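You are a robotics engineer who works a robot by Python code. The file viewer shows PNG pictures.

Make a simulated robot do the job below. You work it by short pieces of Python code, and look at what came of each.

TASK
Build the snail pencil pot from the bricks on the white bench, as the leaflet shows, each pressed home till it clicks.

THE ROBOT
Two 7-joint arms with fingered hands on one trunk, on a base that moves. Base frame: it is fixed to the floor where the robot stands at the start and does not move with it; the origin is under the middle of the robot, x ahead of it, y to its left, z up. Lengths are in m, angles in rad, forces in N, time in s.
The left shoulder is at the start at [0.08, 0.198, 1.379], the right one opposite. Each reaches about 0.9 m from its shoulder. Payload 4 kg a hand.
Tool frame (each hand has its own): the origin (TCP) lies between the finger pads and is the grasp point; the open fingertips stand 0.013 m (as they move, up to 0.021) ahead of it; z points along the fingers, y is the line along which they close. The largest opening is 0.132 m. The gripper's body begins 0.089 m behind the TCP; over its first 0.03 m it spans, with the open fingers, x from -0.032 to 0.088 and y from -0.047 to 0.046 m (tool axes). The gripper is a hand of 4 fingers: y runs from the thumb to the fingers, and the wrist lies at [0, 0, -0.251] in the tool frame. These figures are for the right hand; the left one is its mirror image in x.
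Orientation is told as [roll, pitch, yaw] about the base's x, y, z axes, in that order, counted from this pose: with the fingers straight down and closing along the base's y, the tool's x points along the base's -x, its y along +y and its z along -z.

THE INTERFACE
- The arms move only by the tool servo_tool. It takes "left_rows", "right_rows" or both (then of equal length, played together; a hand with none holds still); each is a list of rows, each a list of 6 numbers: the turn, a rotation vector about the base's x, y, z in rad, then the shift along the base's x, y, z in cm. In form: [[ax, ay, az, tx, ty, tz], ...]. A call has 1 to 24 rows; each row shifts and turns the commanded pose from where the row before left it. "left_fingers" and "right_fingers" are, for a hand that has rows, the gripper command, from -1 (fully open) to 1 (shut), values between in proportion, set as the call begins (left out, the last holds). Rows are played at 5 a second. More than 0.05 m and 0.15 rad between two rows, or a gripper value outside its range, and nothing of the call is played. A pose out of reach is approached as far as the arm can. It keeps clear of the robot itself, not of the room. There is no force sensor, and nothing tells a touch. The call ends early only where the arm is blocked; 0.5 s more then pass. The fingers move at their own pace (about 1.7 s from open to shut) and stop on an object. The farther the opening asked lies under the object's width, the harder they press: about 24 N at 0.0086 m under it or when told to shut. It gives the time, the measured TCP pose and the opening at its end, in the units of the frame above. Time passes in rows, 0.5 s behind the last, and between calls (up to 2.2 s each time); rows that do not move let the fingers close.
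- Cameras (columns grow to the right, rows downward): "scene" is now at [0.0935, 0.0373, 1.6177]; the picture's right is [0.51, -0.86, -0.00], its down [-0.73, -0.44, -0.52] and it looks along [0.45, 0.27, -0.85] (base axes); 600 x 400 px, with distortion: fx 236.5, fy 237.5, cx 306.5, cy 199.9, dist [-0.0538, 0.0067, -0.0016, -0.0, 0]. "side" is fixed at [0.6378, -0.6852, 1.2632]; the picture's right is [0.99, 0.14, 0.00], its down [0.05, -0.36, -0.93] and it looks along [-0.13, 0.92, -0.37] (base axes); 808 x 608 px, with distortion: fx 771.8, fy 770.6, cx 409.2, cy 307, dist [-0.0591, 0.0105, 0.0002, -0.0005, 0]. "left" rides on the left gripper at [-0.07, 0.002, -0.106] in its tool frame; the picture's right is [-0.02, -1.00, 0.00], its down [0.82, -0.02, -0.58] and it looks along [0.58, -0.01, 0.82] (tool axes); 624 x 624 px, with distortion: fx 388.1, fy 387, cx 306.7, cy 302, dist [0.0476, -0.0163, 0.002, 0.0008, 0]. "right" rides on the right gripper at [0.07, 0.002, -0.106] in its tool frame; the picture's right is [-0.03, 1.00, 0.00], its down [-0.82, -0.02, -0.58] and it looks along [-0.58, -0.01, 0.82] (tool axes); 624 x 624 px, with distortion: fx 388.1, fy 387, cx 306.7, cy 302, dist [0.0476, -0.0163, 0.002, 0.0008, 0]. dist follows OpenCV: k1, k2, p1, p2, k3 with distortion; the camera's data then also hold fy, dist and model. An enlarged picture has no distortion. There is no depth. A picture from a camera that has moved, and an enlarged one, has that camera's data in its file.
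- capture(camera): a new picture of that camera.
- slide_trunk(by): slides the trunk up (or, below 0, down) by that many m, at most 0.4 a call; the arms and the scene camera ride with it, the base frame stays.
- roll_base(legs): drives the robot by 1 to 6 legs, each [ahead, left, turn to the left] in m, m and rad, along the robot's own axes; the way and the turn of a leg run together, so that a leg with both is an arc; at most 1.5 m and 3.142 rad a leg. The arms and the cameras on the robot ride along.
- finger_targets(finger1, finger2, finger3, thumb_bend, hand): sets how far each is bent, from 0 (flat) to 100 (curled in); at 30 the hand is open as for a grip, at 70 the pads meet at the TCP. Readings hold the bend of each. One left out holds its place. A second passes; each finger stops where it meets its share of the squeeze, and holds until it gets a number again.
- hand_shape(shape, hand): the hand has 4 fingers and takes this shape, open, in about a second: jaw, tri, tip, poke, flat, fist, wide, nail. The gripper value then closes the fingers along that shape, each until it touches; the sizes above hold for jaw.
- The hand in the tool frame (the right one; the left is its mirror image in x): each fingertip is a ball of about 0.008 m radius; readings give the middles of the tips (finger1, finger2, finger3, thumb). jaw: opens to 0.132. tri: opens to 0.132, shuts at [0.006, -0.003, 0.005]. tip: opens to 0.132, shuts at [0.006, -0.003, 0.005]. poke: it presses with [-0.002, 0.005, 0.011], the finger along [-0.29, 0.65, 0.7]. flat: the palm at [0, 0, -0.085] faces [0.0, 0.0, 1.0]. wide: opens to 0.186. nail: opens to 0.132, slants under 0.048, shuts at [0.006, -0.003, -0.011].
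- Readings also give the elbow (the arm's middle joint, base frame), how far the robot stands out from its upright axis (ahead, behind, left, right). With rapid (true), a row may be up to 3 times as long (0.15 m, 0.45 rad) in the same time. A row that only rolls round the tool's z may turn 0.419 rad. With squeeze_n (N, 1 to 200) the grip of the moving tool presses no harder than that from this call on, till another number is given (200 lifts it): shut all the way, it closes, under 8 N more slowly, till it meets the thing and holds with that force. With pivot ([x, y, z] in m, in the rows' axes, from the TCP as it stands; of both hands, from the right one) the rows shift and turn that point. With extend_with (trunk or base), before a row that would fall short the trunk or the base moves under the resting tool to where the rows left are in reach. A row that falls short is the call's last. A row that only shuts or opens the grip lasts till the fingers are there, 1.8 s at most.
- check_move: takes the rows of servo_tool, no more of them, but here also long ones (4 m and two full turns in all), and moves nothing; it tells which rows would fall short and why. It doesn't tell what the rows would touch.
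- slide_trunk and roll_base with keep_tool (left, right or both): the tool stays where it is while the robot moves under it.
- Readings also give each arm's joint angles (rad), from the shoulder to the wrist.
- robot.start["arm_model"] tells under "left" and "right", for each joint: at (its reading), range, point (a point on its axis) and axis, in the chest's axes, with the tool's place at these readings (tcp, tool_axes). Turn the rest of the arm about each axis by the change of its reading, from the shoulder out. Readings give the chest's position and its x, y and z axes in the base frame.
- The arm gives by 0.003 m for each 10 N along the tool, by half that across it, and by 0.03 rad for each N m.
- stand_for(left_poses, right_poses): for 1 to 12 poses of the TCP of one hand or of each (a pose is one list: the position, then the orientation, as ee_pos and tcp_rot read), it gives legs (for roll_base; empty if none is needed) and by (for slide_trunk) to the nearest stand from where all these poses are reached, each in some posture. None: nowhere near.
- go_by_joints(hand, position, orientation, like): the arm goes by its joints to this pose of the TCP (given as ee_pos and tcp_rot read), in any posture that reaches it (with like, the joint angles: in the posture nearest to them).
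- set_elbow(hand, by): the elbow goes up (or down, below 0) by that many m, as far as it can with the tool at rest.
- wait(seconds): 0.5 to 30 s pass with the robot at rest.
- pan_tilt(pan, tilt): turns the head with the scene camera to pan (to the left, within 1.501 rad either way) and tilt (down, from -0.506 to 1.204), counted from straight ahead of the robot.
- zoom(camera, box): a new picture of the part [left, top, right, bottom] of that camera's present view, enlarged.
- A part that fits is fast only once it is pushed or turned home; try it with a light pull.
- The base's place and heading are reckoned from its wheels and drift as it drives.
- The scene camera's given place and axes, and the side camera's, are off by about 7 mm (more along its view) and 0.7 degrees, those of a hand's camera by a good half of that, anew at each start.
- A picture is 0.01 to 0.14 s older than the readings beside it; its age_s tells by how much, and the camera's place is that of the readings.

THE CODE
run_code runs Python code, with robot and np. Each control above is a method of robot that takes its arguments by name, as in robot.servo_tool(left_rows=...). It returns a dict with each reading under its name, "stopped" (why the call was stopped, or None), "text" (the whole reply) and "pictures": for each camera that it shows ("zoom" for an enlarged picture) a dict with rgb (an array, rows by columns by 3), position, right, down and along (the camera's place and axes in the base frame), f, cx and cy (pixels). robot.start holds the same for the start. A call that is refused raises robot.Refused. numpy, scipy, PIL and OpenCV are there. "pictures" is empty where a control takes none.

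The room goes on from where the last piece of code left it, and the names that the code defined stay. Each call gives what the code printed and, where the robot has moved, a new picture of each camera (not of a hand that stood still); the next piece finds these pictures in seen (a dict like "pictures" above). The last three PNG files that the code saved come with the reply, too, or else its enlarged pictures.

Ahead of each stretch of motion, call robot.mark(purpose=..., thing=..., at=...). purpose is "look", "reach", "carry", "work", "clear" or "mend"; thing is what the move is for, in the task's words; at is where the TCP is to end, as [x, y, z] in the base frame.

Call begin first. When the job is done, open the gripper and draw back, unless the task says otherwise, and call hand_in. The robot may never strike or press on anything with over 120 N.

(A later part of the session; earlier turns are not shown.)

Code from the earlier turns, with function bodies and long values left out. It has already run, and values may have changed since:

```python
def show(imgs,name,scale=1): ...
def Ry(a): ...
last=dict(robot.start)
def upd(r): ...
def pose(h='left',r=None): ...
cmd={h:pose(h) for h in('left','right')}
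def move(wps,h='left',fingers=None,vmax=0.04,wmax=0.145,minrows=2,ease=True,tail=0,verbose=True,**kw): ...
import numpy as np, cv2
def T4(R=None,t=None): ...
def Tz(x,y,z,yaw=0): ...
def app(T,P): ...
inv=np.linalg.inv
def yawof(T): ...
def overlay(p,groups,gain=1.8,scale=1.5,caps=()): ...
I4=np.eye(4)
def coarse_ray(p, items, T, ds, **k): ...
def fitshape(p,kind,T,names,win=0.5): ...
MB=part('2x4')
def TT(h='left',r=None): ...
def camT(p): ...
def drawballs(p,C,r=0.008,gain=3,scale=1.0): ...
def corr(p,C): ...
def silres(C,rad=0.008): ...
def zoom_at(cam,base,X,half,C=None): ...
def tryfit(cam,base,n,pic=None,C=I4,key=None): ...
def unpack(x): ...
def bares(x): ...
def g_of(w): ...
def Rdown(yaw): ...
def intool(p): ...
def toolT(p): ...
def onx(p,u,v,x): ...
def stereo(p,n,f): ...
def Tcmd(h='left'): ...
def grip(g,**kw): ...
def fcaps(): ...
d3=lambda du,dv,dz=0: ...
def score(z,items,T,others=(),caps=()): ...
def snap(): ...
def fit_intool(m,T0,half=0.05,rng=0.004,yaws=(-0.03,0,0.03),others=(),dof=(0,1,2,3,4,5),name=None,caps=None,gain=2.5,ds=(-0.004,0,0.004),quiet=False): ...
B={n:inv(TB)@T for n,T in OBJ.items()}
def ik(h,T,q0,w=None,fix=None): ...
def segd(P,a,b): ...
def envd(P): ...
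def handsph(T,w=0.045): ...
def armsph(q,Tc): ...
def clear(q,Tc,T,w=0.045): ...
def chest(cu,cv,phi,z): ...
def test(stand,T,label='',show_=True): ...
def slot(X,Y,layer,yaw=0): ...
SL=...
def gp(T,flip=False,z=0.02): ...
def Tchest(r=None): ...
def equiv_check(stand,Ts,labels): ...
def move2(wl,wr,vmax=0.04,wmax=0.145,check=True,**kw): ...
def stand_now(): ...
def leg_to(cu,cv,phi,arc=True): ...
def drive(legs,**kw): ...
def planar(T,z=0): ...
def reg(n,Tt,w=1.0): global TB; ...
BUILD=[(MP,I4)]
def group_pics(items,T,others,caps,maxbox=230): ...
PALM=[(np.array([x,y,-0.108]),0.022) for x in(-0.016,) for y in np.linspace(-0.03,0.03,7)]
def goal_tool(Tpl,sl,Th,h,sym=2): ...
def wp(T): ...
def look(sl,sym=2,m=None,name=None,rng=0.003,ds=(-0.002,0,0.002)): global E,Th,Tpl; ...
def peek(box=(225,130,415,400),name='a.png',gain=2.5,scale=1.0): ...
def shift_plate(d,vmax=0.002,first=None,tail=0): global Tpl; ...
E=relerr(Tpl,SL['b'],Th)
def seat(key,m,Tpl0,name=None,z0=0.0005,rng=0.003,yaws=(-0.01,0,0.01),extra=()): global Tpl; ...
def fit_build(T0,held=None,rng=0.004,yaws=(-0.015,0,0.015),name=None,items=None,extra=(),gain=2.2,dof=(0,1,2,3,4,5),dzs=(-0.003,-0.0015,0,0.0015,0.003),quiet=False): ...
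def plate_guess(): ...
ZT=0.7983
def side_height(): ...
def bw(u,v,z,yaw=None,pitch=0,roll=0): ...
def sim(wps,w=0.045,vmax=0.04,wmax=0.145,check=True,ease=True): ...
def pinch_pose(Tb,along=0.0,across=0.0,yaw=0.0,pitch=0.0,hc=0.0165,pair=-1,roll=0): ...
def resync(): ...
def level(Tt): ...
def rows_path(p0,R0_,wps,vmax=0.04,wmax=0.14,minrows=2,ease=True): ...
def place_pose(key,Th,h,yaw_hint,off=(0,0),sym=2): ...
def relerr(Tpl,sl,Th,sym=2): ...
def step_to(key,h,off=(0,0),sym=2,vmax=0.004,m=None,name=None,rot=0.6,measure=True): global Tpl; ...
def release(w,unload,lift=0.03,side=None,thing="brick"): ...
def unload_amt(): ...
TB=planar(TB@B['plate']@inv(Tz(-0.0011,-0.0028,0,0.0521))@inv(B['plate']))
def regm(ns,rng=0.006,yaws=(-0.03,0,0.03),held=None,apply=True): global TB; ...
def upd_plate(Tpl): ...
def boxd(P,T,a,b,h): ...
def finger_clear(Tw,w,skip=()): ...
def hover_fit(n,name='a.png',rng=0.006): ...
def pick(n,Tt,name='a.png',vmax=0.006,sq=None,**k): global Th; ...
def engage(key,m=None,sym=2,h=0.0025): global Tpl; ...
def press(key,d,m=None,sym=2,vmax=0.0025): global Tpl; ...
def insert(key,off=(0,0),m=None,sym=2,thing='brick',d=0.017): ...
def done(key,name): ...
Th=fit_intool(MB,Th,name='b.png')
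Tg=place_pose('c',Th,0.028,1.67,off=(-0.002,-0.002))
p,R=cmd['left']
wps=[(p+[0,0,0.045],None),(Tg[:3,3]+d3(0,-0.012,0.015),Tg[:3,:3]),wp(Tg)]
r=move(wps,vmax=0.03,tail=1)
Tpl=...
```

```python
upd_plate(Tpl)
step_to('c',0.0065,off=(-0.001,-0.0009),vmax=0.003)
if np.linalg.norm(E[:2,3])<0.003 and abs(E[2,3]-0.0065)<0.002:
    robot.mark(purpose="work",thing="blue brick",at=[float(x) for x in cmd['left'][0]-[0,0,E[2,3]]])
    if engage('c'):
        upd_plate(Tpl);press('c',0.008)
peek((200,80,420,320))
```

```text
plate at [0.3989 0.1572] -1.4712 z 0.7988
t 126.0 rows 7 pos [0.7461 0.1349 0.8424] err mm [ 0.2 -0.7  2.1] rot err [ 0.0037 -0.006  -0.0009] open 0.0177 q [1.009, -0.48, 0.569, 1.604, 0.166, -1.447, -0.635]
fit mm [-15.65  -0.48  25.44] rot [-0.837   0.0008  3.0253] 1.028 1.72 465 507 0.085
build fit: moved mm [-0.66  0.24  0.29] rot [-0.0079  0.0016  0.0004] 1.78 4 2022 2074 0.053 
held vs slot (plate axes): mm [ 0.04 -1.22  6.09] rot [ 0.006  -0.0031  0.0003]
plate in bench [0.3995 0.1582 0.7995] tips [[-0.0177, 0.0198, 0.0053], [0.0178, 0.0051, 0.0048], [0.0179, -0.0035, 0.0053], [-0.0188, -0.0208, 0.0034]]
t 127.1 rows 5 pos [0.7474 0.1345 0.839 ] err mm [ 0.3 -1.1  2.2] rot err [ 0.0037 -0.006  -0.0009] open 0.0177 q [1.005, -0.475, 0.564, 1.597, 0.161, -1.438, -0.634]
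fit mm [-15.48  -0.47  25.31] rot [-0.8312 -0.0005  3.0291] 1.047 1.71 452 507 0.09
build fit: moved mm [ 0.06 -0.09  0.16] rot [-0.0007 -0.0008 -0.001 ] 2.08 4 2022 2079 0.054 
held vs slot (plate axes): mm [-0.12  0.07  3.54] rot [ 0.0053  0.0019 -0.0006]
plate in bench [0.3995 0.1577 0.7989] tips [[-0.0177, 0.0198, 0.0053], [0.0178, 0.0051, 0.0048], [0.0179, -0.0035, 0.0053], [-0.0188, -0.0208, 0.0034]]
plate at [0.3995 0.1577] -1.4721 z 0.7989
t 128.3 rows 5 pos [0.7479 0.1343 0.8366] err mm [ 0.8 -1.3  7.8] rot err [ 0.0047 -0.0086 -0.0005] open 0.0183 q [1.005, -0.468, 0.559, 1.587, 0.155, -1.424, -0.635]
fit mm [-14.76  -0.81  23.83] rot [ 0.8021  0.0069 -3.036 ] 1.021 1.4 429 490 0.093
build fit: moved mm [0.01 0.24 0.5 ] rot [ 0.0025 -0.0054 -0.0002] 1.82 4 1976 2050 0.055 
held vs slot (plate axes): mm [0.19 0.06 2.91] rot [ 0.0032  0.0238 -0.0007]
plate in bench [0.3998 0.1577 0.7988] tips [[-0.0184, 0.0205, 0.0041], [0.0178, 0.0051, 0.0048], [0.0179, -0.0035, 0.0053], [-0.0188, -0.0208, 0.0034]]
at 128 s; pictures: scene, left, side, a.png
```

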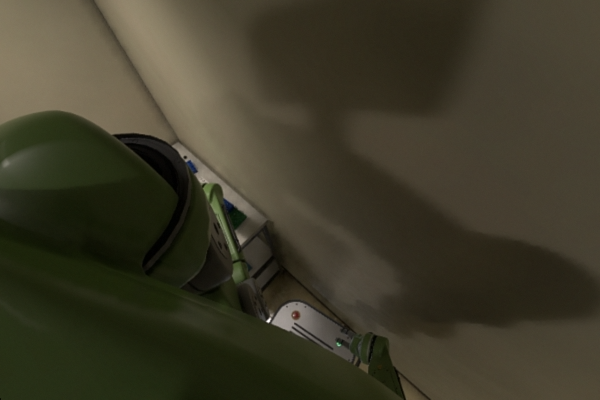

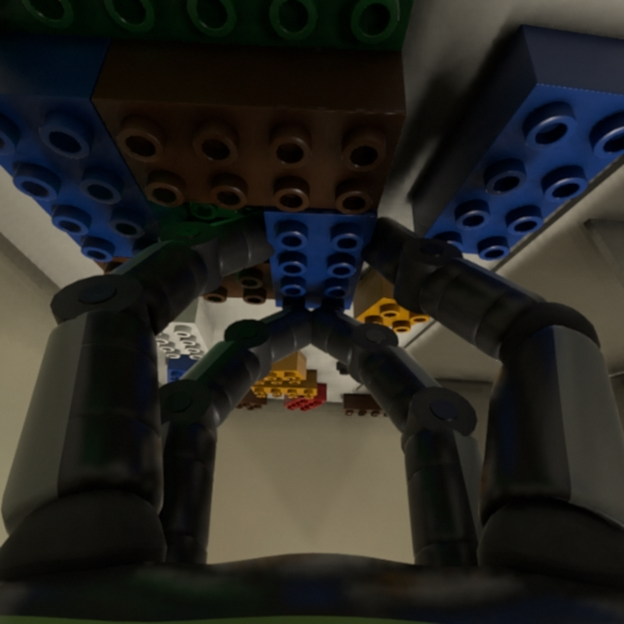

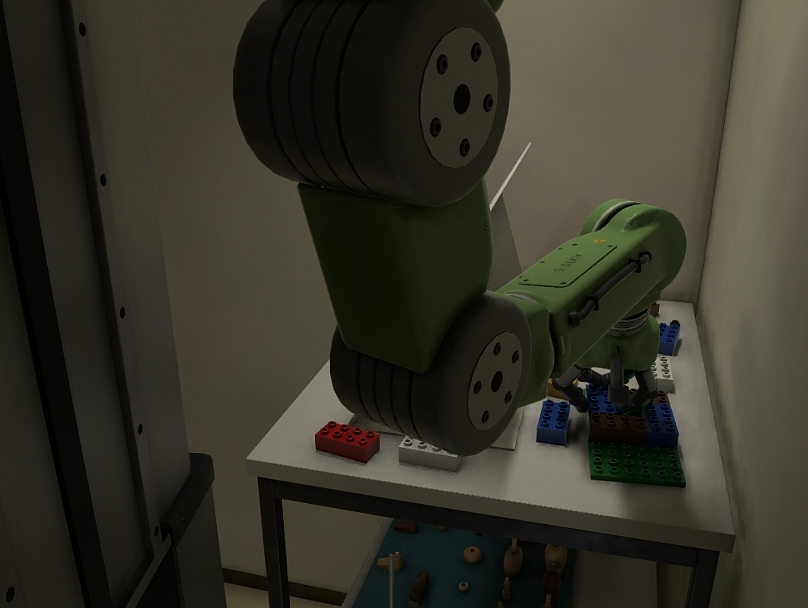

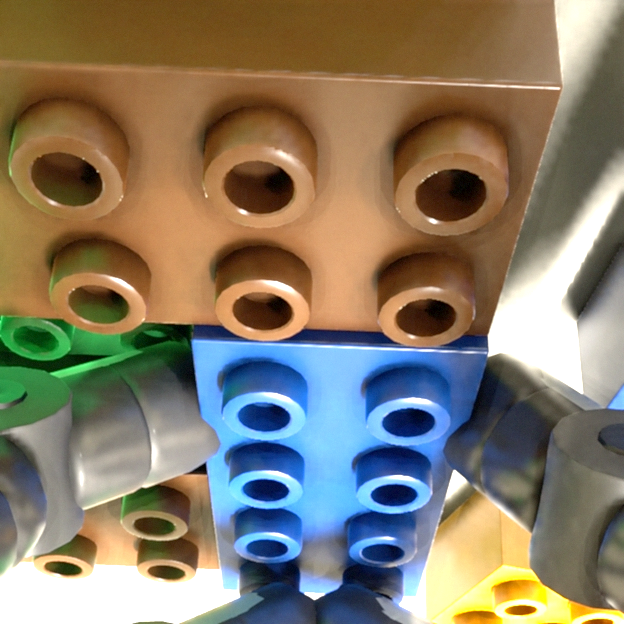

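```python
def look(sl,sym=2,m=None,name=None,rng=0.003,ds=(-0.002,0,0.002)):
    global Tpl,Th,E
    m=m or MB
    snap()
    Tpl=fit_build(Tpl,held=(m,Th),name=None,rng=rng)
    rd=len(m['studs'])==1
    Th=fit_intool(m,Th,rng=0.002,ds=ds,yaws=(0,) if rd else (-0.02,0,0.02),others=[(mm,Tpl@L) for mm,L in BUILD[1:]],half=0.025 if rd else 0.05,dof=(0,1,2,3,4) if rd else (0,1,2,3,4,5))
    E=relerr(Tpl,sl,Th,sym)
    if name:show(overlay(intool(seen['left']),[(BUILD,Tpl),([(m,I4)],Th)],gain=2.2,scale=1.6,caps=fcaps()+PALM),name)
    print('plate in bench',np.round((inv(TB)@TT()@Tpl)[:3,3],4),'tips in part',np.round(app(inv(Th),np.array(last['left_fingertips']))*1000,1).tolist())
press('c',0.009);peek((200,80,420,320))
```

```text
t 129.4 rows 5 pos [0.7478 0.1337 0.8337] err mm [ 0.7 -1.9 13.9] rot err [ 0.0068 -0.0052  0.0016] open 0.0191 q [1.0, -0.461, 0.55, 1.574, 0.143, -1.412, -0.63]
build fit: moved mm [ 0.78 -0.14  0.49] rot [ 0.0011 -0.0058  0.0003] 2.05 4 1896 1967 0.058 
fit mm [-14.67  -1.    23.01] rot [ 0.8127  0.0071 -3.0307] 1.081 1.6 379 390 0.083
held vs slot (plate axes): mm [0.29 0.07 0.75] rot [ 0.0004  0.0189 -0.0013]
plate in bench [0.3995 0.1569 0.7988] tips in part [[12.0, 20.0, 14.4], [-19.0, 5.9, 32.0], [-18.7, -4.2, 31.6], [13.4, -19.9, 14.8]]
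at 129 s; pictures: scene, left, side, a.png
```

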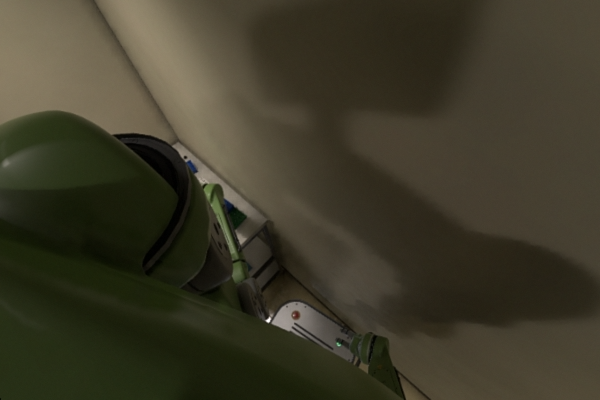

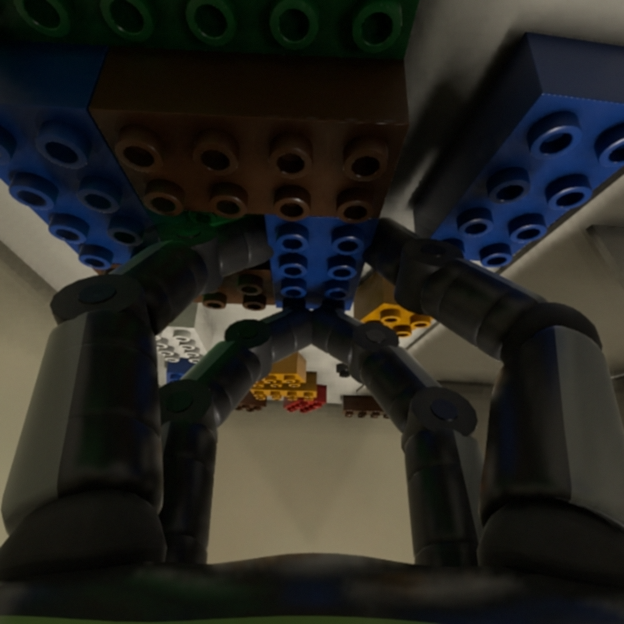

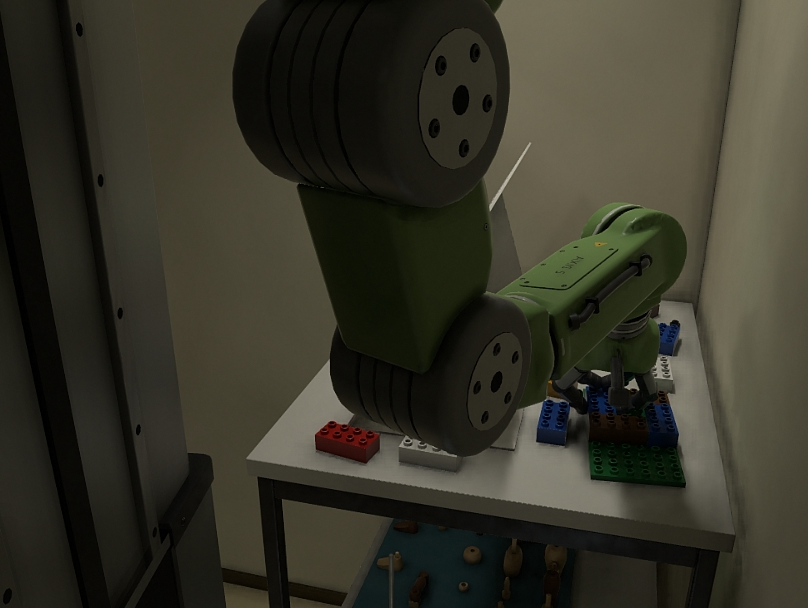

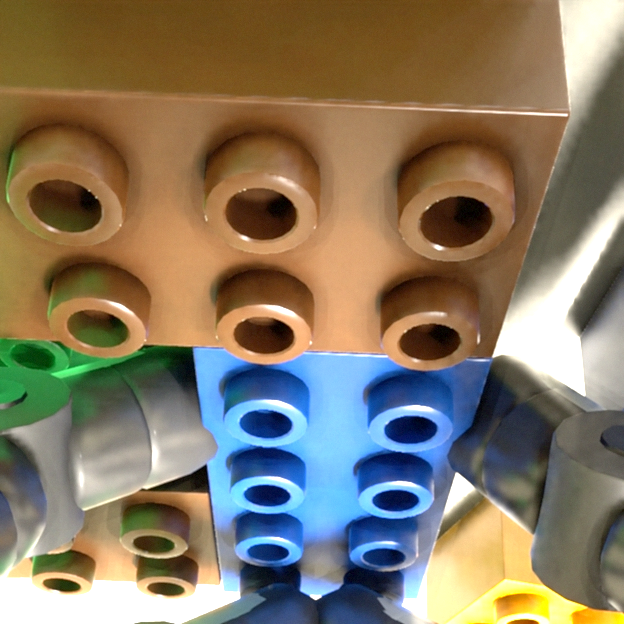

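```python
def rock(da,dz):
    T=Tcmd();c=np.array([-0.018,0,0.005]);Rr=Ry(da);T1=T@T4(Rr,c-Rr@c);T1[2,3]-=dz
    print('idle pair dz',(app(T1,[0.018,0,0.005])-app(T,[0.018,0,0.005]))[2])
    return move([wp(T1)],vmax=0.002,wmax=0.008,ease=False,tail=1)
rock(-0.025,0.002)
Tpl=plate_guess();look(SL['c']);seat('c',MB,Tpl,name='a.png')
```

```text
idle pair dz -0.002782084230268933
t 130.5 rows 5 pos [0.7472 0.1354 0.8342] err mm [ 0.1 -0.6 16.8] rot err [ 0.0168 -0.0055  0.0027] open 0.0195 q [1.007, -0.45, 0.557, 1.562, 0.162, -1.435, -0.628]
build fit: moved mm [-0.34 -0.93  1.92] rot [ 0.0033 -0.0064 -0.0016] 1.8 4 1882 1945 0.056 
fit mm [-14.58  -1.09  22.91] rot [ 0.8191  0.002  -3.0271] 1.078 1.52 356 367 0.099
held vs slot (plate axes): mm [0.17 0.06 0.06] rot [ 0.0009 -0.0001 -0.0011]
plate in bench [0.3986 0.1579 0.8002] tips in part [[12.1, 20.2, 14.1], [-18.9, 6.0, 32.0], [-18.6, -4.1, 31.6], [13.6, -19.7, 14.7]]
build fit: moved mm [ 0. -0.  0.] rot [-0.0001  0.      0.    ] 1.79 4 1900 1957 0.056 
c height mm -0.03 (res 0.094 ) free fit [0.12 0.03 0.05] [-0.0001  0.0004 -0.0006] 354 367 0.088
at 131 s; pictures: scene, side, a.png
```

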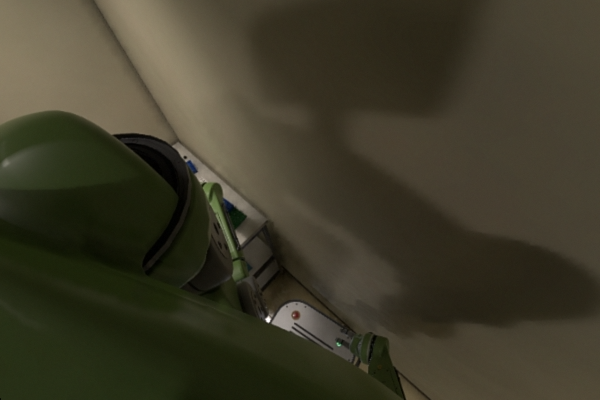

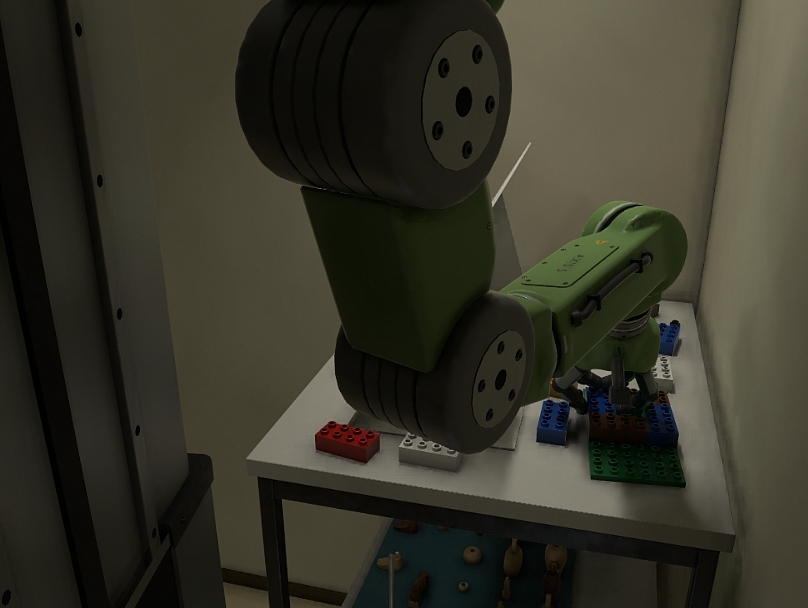

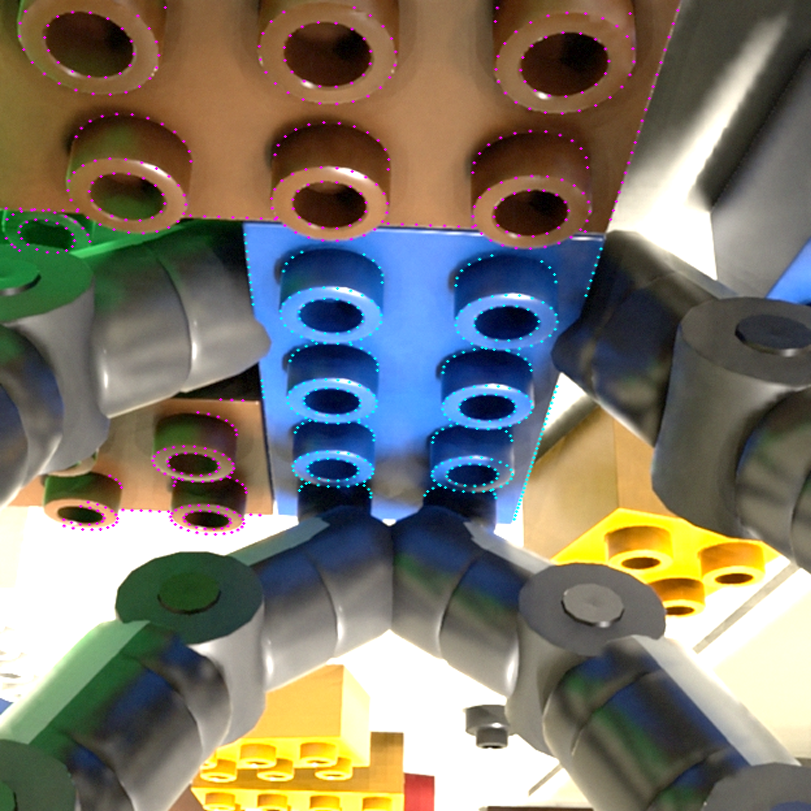

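```python
def release_pinch(bend,unload,lift=0.032,da=0.03,thing="brick"):
    T=Tcmd();robot.mark(purpose="clear",thing=thing,at=[float(x) for x in T[:3,3]+[0,0,unload+lift]])
    c=np.array([-0.018,0,0.005]);Rr=Ry(da);T1=T@T4(Rr,c-Rr@c);T1[2,3]+=unload
    move([wp(T1)],vmax=0.004,wmax=0.01,ease=False,verbose=False)
    r=upd(robot.finger_targets(finger1=bend,thumb_bend=bend,hand='left'));print(r['time'],r['left_fingertips'])
    p,R=cmd['left'];move([(p+[0,0,lift],None)],vmax=0.007)
print(unload_amt(),toolT(seen['left'])[:3,3]-cmd['left'][0])
release_pinch(58.5,0.0135,thing="blue brick");done('c','blueNear')
snap();Tpl=fit_build(plate_guess(),rng=0.005,yaws=np.arange(-0.04,0.041,0.01),dzs=(-0.0015,0,0.0015));upd_plate(Tpl);seat('c',MB,Tpl,name='a.png')
regm(['blueMid'],apply=False)
```

```text
0.01531136090391997 [-0.0007  0.      0.0152]
133.7 [[-0.0182, 0.0283, 0.0046], [0.0178, 0.0051, 0.0048], [0.0176, -0.0038, 0.005], [-0.0189, -0.0269, 0.0056]]
t 135.3 rows 6 pos [0.7481 0.1345 0.8635] err mm [ 1.  -1.1  0.2] rot err [-0.      0.0019 -0.0014] open 0.0403 q [1.0, -0.497, 0.616, 1.635, 0.19, -1.524, -0.618]
build fit: moved mm [-0.63 -1.26  1.28] rot [ 0.0018 -0.0052  0.003 ] 2.65 4 2924 3010 0.05 
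plate at [0.3982 0.1582] -1.4691 z 0.7996
build fit: moved mm [ 0.    0.01 -0.01] rot [ 0.0005 -0.0001 -0.0001] 2.03 4 2172 2228 0.048 
c height mm 0.01 (res 0.063 ) free fit [ 0.12 -0.03  0.08] [-0.0018 -0.0014  0.0014] 477 507 0.063
blueMid offset mm [-3.4  0.4] 0.055
bench shift mm [-3.4  0.4] turn 0.055
at 135 s; pictures: scene, left, side, a.png
```

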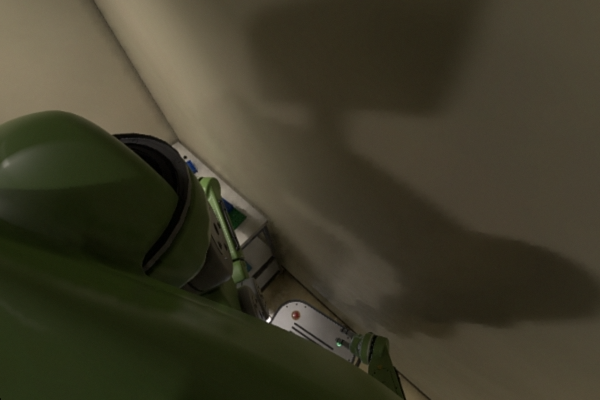

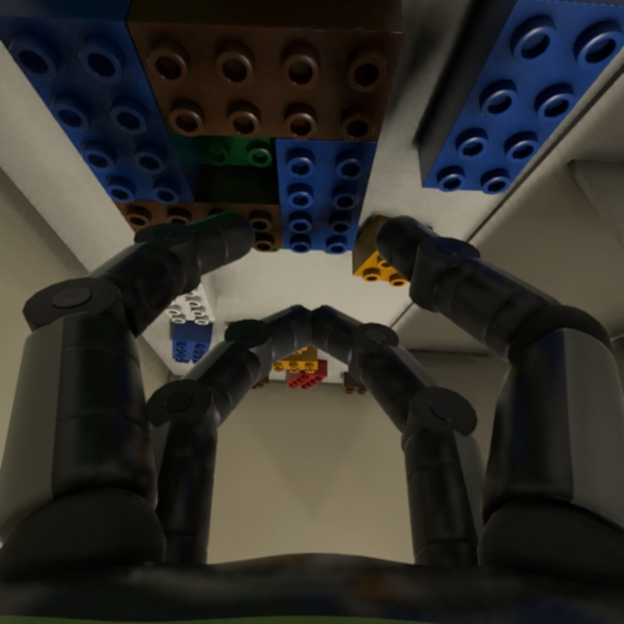

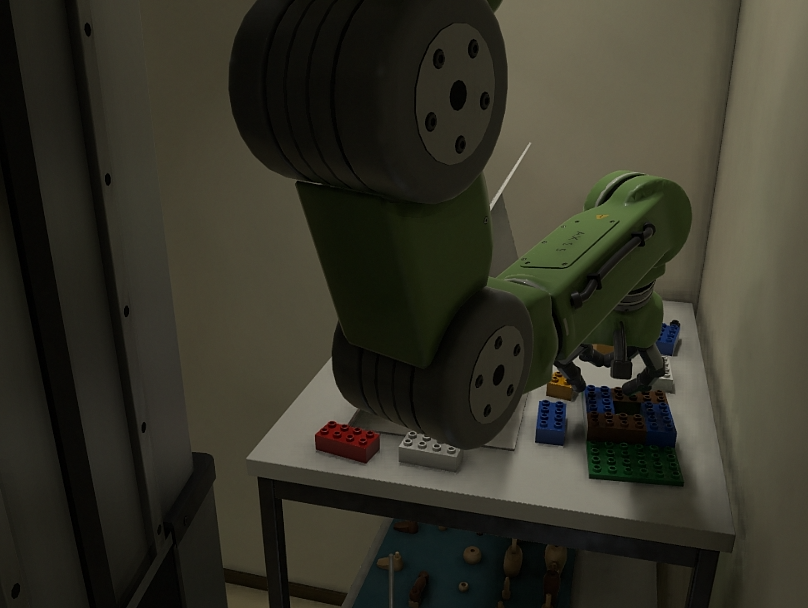

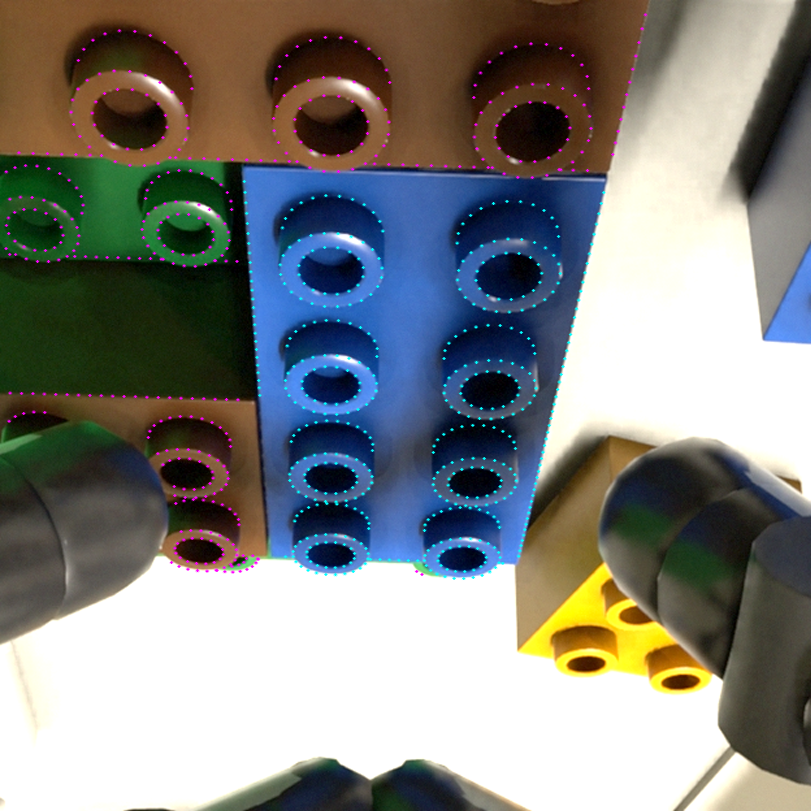

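```python
B['blueMid']=Tz(B['blueMid'][0,3]-0.0034,B['blueMid'][1,3]+0.0004,ZT,yawof(B['blueMid'])+0.055)
resync()
Tg=TB@pinch_pose(B['yelB'],pair=0,hc=0.0172);finger_clear(Tg,0.046,['yelB'])
Tg_=TB@pinch_pose(B['yelB'],pair=0,hc=0.0172,across=-0.002);finger_clear(Tg_,0.046,['yelB'])
s=stand_now();dd=d3(-0.003,0.085)
wps=[bw(0.37,0.22,0.875,1.3,0.3),(Tg[:3,3]+[0,0,0.042]-dd,Tg[:3,:3])]
test((s[0]-0.003,s[1]+0.085,s[2],1.374),inv(TB)@Tg,'yelB')
if sim(wps,w=0.046,vmax=0.03):
    robot.mark(purpose="reach",thing="yellow brick",at=[float(x) for x in Tg[:3,3]])
    r=move(wps,fingers=g_of(0.046),vmax=0.03)
    if not r['stopped']:
        r=drive([leg_to(s[0]-0.003,s[1]+0.085,s[2])])
        snap();regm(['yelB','blueFar'],rng=0.01);Th=hover_fit('yelB');print(stand_now())
```

```text
hand clearance mm {'yelA': np.float64(-1.2), 'whiteFar': np.float64(14.6), 'blueFar': np.float64(23.8), 'black1': np.float64(29.2)}
hand clearance mm {'yelA': np.float64(0.4), 'whiteFar': np.float64(12.8), 'blueFar': np.float64(24.8), 'black1': np.float64(29.5)}
yelB         r=0.52 err=168 q [ 1.42  1.2  -0.44  0.04  0.8  -0.8   2.99] arm [169. 193. -22.] hand [ 81. 162.  76.]
rows 14 min clearance mm [wall,left wall,leaflet] arm [ 74. 260.  42.] @ [13 13  8] hand [ 74. 247.  65.] @ [ 6 13  2] ik 0.0 q end [ 1.18  0.41  0.4   0.84  0.67 -2.02 -1.9 ]
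t 138.6 rows 14 pos [0.7811 0.2546 0.8611] err mm [ 1.6  1.6 -1.4] rot err [-0.0023 -0.0036  0.0045] open 0.045 q [1.178, 0.415, 0.393, 0.845, 0.682, -2.032, -1.895]
t 140.4 None stand [ 0.2235 -0.3198  0.1743] hand [0.3781 0.3964 0.8612]
yelB offset mm [ 1.  -2.6] -0.0002
blueFar offset mm [ 1.4 -2.4] 0.0031
bench shift mm [ 1.2 -2.5] turn 0.0006
fit mm [-1.72  5.12 60.9 ] rot [0.0058 0.0007 0.0057] 0.87 3.87 610 623 0.05
yelB vs map mm [-1.2 -0.3  2. ] 0.0
[ 0.2219 -0.3172  0.1737]
at 140 s; pictures: scene, right, left, side, a.png
```

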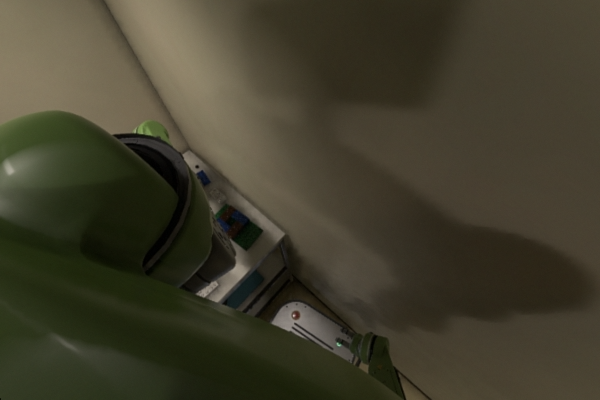

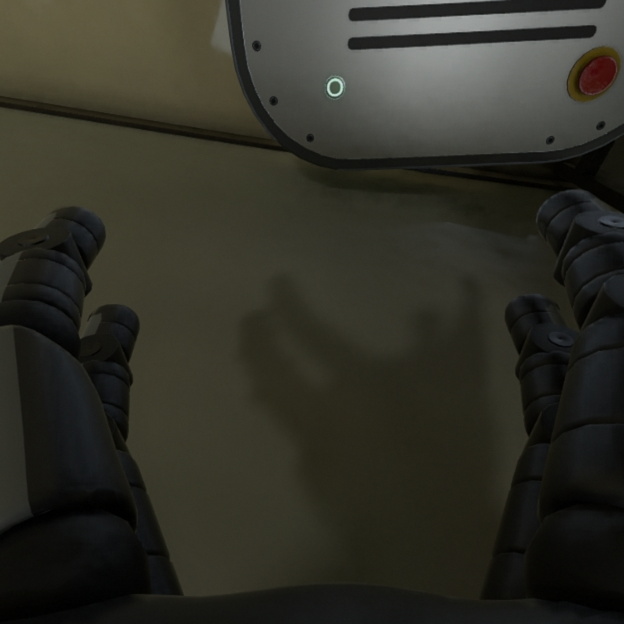

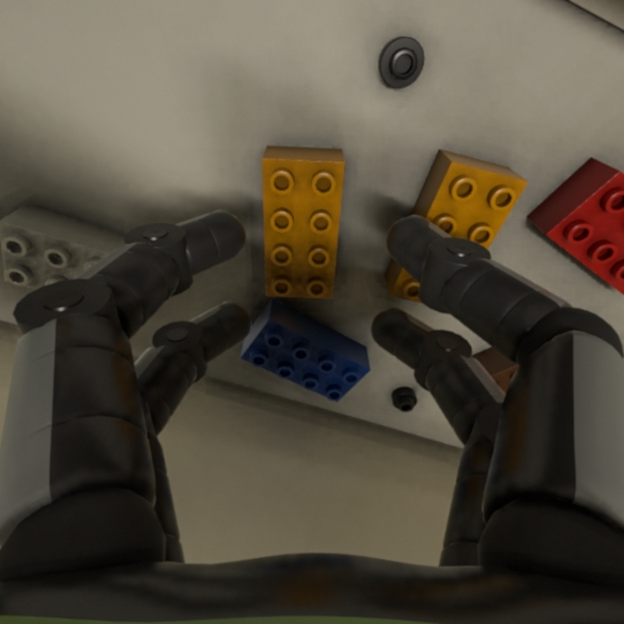

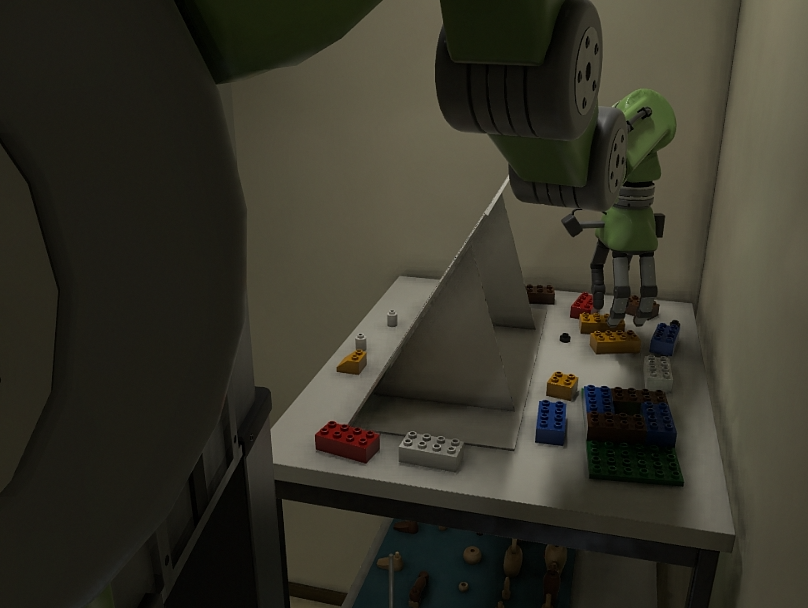

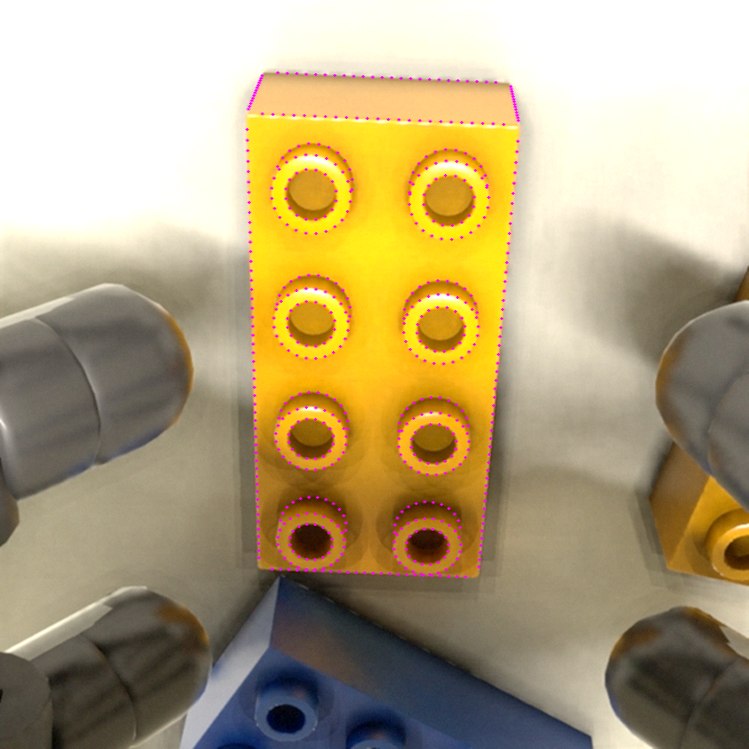

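```python
Th=hover_fit('yelB')
pick('yelB',Th,pair=0,hc=0.0172,across=-0.0015,along=-0.002,name='b.png',vmax=0.005)
Tg=place_pose('body',Th,0.028,1.67,off=(0.002,0));p,R=cmd['left']
wps=[(p+[0,0,0.05],None),bw(0.40,0.17,0.872,1.45)]
if abs(Th[2,3]-0.02)<0.003 and sim(wps,w=0.032,vmax=0.03):
    robot.mark(purpose="carry",thing="yellow brick",at=[float(x) for x in Tg[:3,3]-[0,0,0.028]])
    r=move(wps,vmax=0.03)
    if not r['stopped']:
        r=drive([leg_to(0.188,-0.45,0.42)],keep_tool='left');print(last['left_joint angles'])
```

```text
fit mm [-1.73  5.15 60.88] rot [0.0049 0.0005 0.0061] 0.864 4.09 608 623 0.048
yelB vs map mm [-1.2 -0.3  2. ] -0.0
t 143.4 rows 10 pos [0.7851 0.3311 0.8246] err mm [-0.5 -2.4  2.1] rot err [-0.0039 -0.0008 -0.0019] open 0.045 q [1.178, 0.419, 0.319, 0.824, 0.613, -1.901, -1.97]
grip 144.3 0.0246 [[-0.0183, 0.0245, 0.0059], [0.0173, 0.0241, 0.0061], [0.0184, -0.0227, 0.0044], [-0.0196, -0.0208, 0.0063]] [60.0, 61.0, 61.0, 63.0] None
fit mm [ 4.37  0.3  25.88] rot [ 0.0045  0.0011 -0.0354] 0.831 3.33 557 578 0.059
at 144 s; pictures: scene, left, side, a.png, b.png
```

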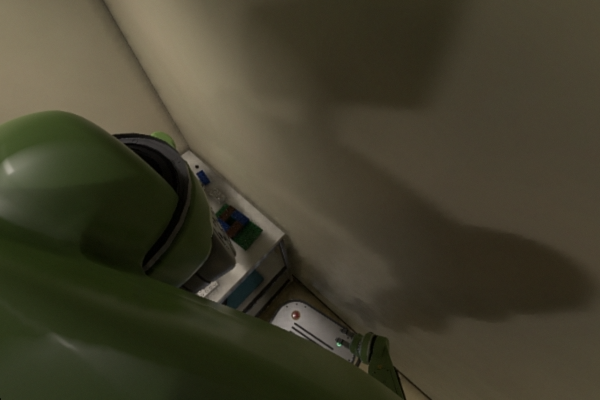

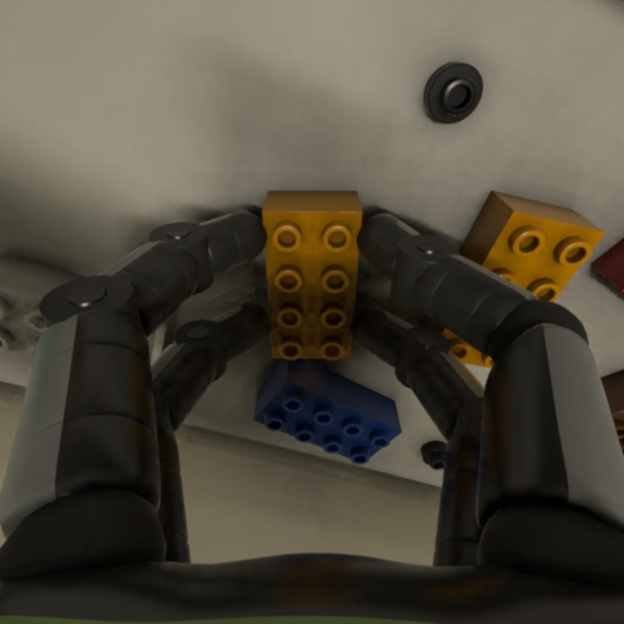

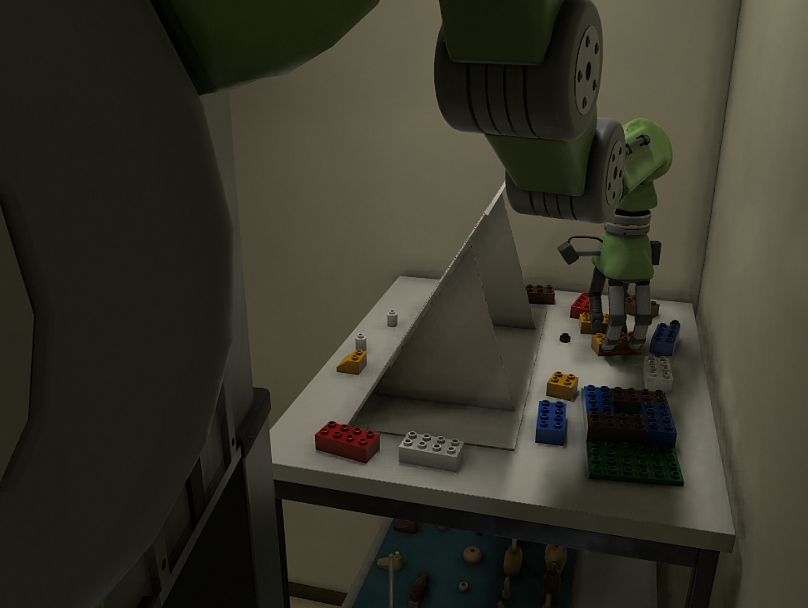

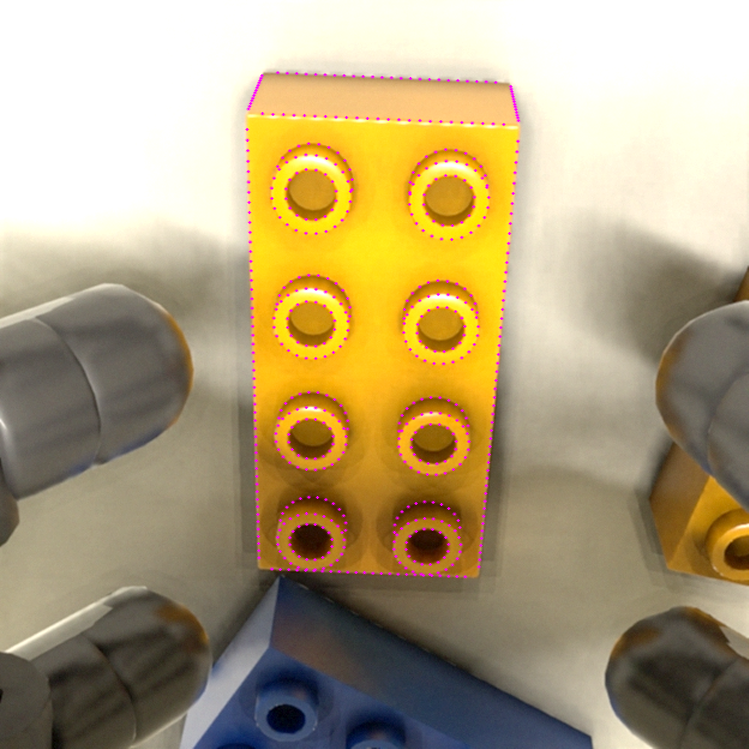

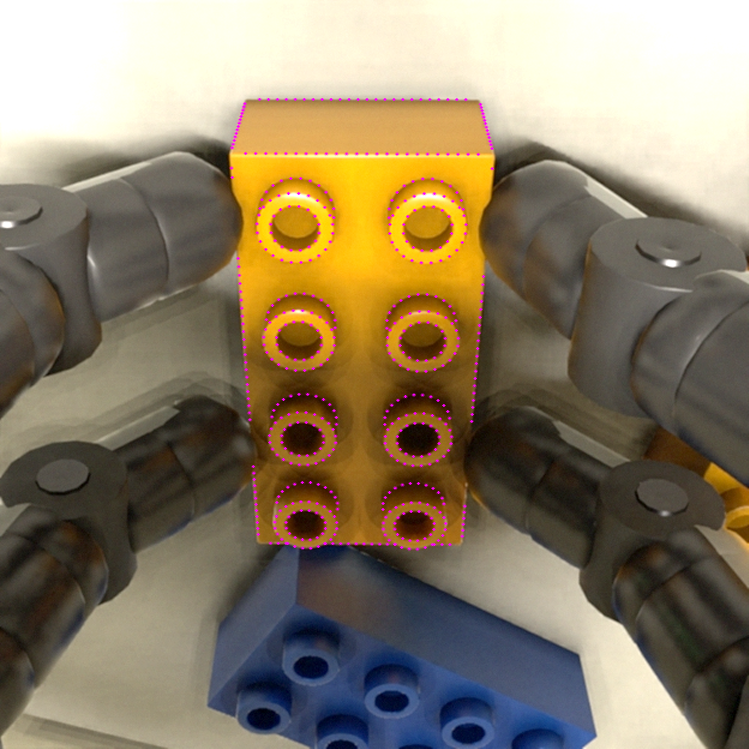

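```python
robot.mark(purpose="mend",thing="yellow brick",at=[float(x) for x in cmd['left'][0]-[0,0,0.004]])
grip(g_of(0.042))
snap();Th=fit_intool(MB,Th);resync()
B['yelB']=planar(inv(TB)@TT()@Th,ZT)
pick('yelB',Th,pair=0,hc=0.017,along=-0.002,name='b.png',vmax=0.002)
print(app(inv(Th),np.array(last['left_fingertips'])))
```

```text
grip 145.4 0.0404 [[-0.018, 0.0292, 0.0055], [0.0184, 0.0291, 0.0061], [0.018, -0.0285, 0.0063], [-0.0195, -0.03, 0.0062]] [57.0, 57.0, 57.0, 58.0] None
fit mm [ 4.4   0.37 25.7 ] rot [ 0.0054  0.0017 -0.0434] 0.843 2.39 596 616 0.053
t 146.5 rows 4 pos [0.7866 0.3313 0.8221] err mm [-0.1 -0.2  1.7] rot err [ 0.0017 -0.0027 -0.0053] open 0.0422 q [1.175, 0.421, 0.314, 0.817, 0.602, -1.878, -1.936]
grip 147.6 0.0265 [[-0.0186, 0.022, 0.005], [0.0177, 0.0228, 0.005], [0.0178, -0.0195, 0.004], [-0.0194, -0.0193, 0.0045]] [62.0, 61.0, 63.0, 62.0] None
fit mm [ 1.8   0.78 22.22] rot [ 0.0162 -0.0067  0.0285] 0.844 2.58 545 563 0.051
[[-0.0199 -0.0215  0.0174]
 [ 0.0164 -0.0213  0.0177]
 [ 0.0153  0.021   0.018 ]
 [-0.0219  0.0197  0.0173]]
at 148 s; pictures: scene, left, side, b.png
```

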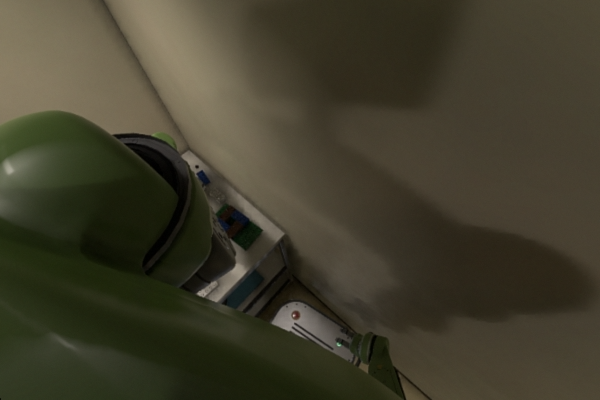

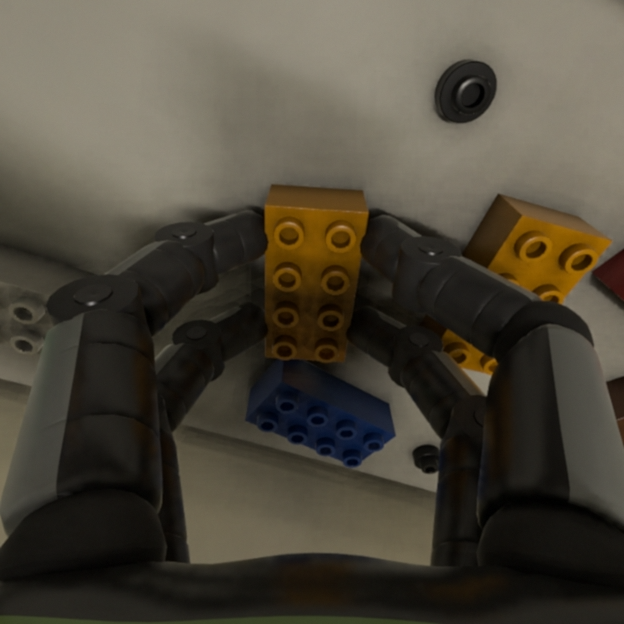

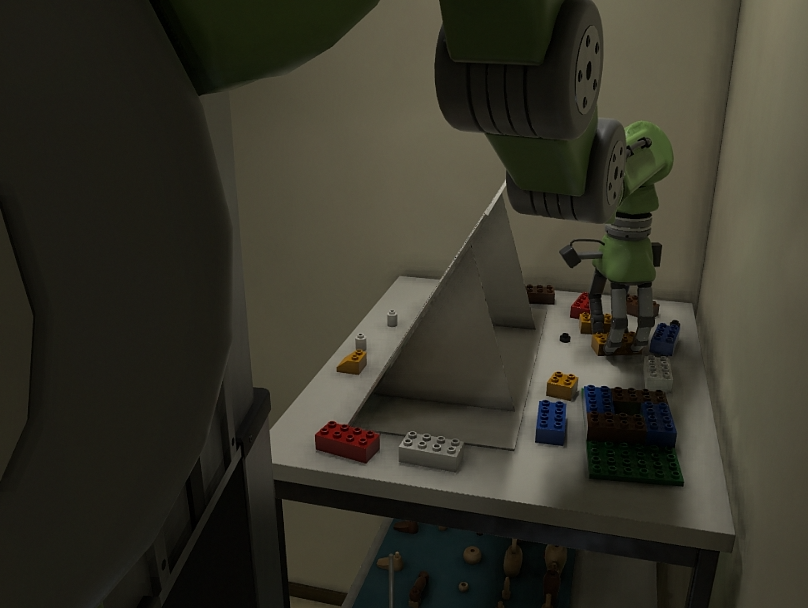

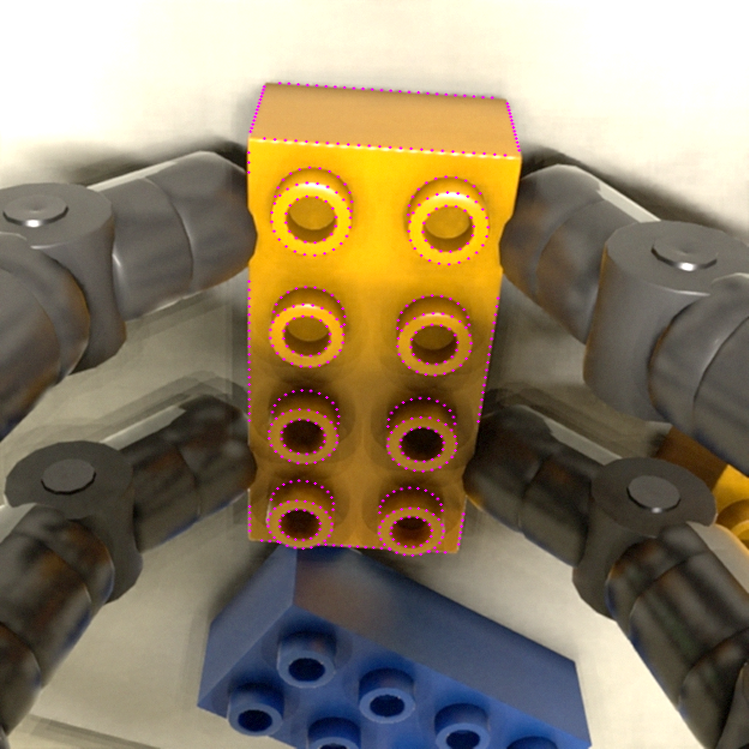

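```python
_drive=drive
def drive(legs,settle=1.0,**kw):
    r=upd(robot.roll_base(legs=legs,**kw));st=r['stopped']
    r=upd(robot.wait(seconds=settle));snap()
    for hh in('left','right'):cmd[hh]=pose(hh)
    resync()
    print('t',r['time'],st,'stand',stand_now(),'hand',app(inv(TB),pose()[0]),last['left_joint angles']);r['stopped']=st;return r
Tg=place_pose('body',Th,0.028,1.67,off=(0.002,0));p,R=cmd['left']
wps=[(p+[0,0,0.05],None),bw(0.40,0.17,0.872,1.45)]
if sim(wps,w=0.032,vmax=0.03):
    robot.mark(purpose="carry",thing="yellow brick",at=[float(x) for x in Tg[:3,3]-[0,0,0.028]])
    r=move(wps,vmax=0.03)
    if not r['stopped']:
        r=drive([leg_to(0.185,-0.45,0.42)],keep_tool='left')
        Th=fit_intool(MB,Th,name='b.png')
```

```text
rows 13 min clearance mm [wall,left wall,leaflet] arm [ 55. 179.  26.] @ [12  1  3] hand [ 46. 168.  79.] @ [12  0  2] ik 0.0 q end [ 0.94 -0.58  0.98  1.4   0.82 -2.27 -0.41]
t 151.4 rows 13 pos [0.7816 0.1102 0.8734] err mm [ 0.4 -0.2  1.4] rot err [-0.0007  0.0012 -0.0037] open 0.0265 q [0.942, -0.583, 1.0, 1.391, 0.824, -2.278, -0.412]
t 156.0 None stand [ 0.1819 -0.4494  0.4137] hand [0.4053 0.1725 0.873 ] [0.646, 0.063, 0.784, 0.873, 0.73, -2.121, -0.456]
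fit mm [ 1.88  0.91 21.41] rot [-0.0016  0.0002  0.0165] 0.822 2.6 525 561 0.062
at 156 s; pictures: scene, right, left, side, b.png
```

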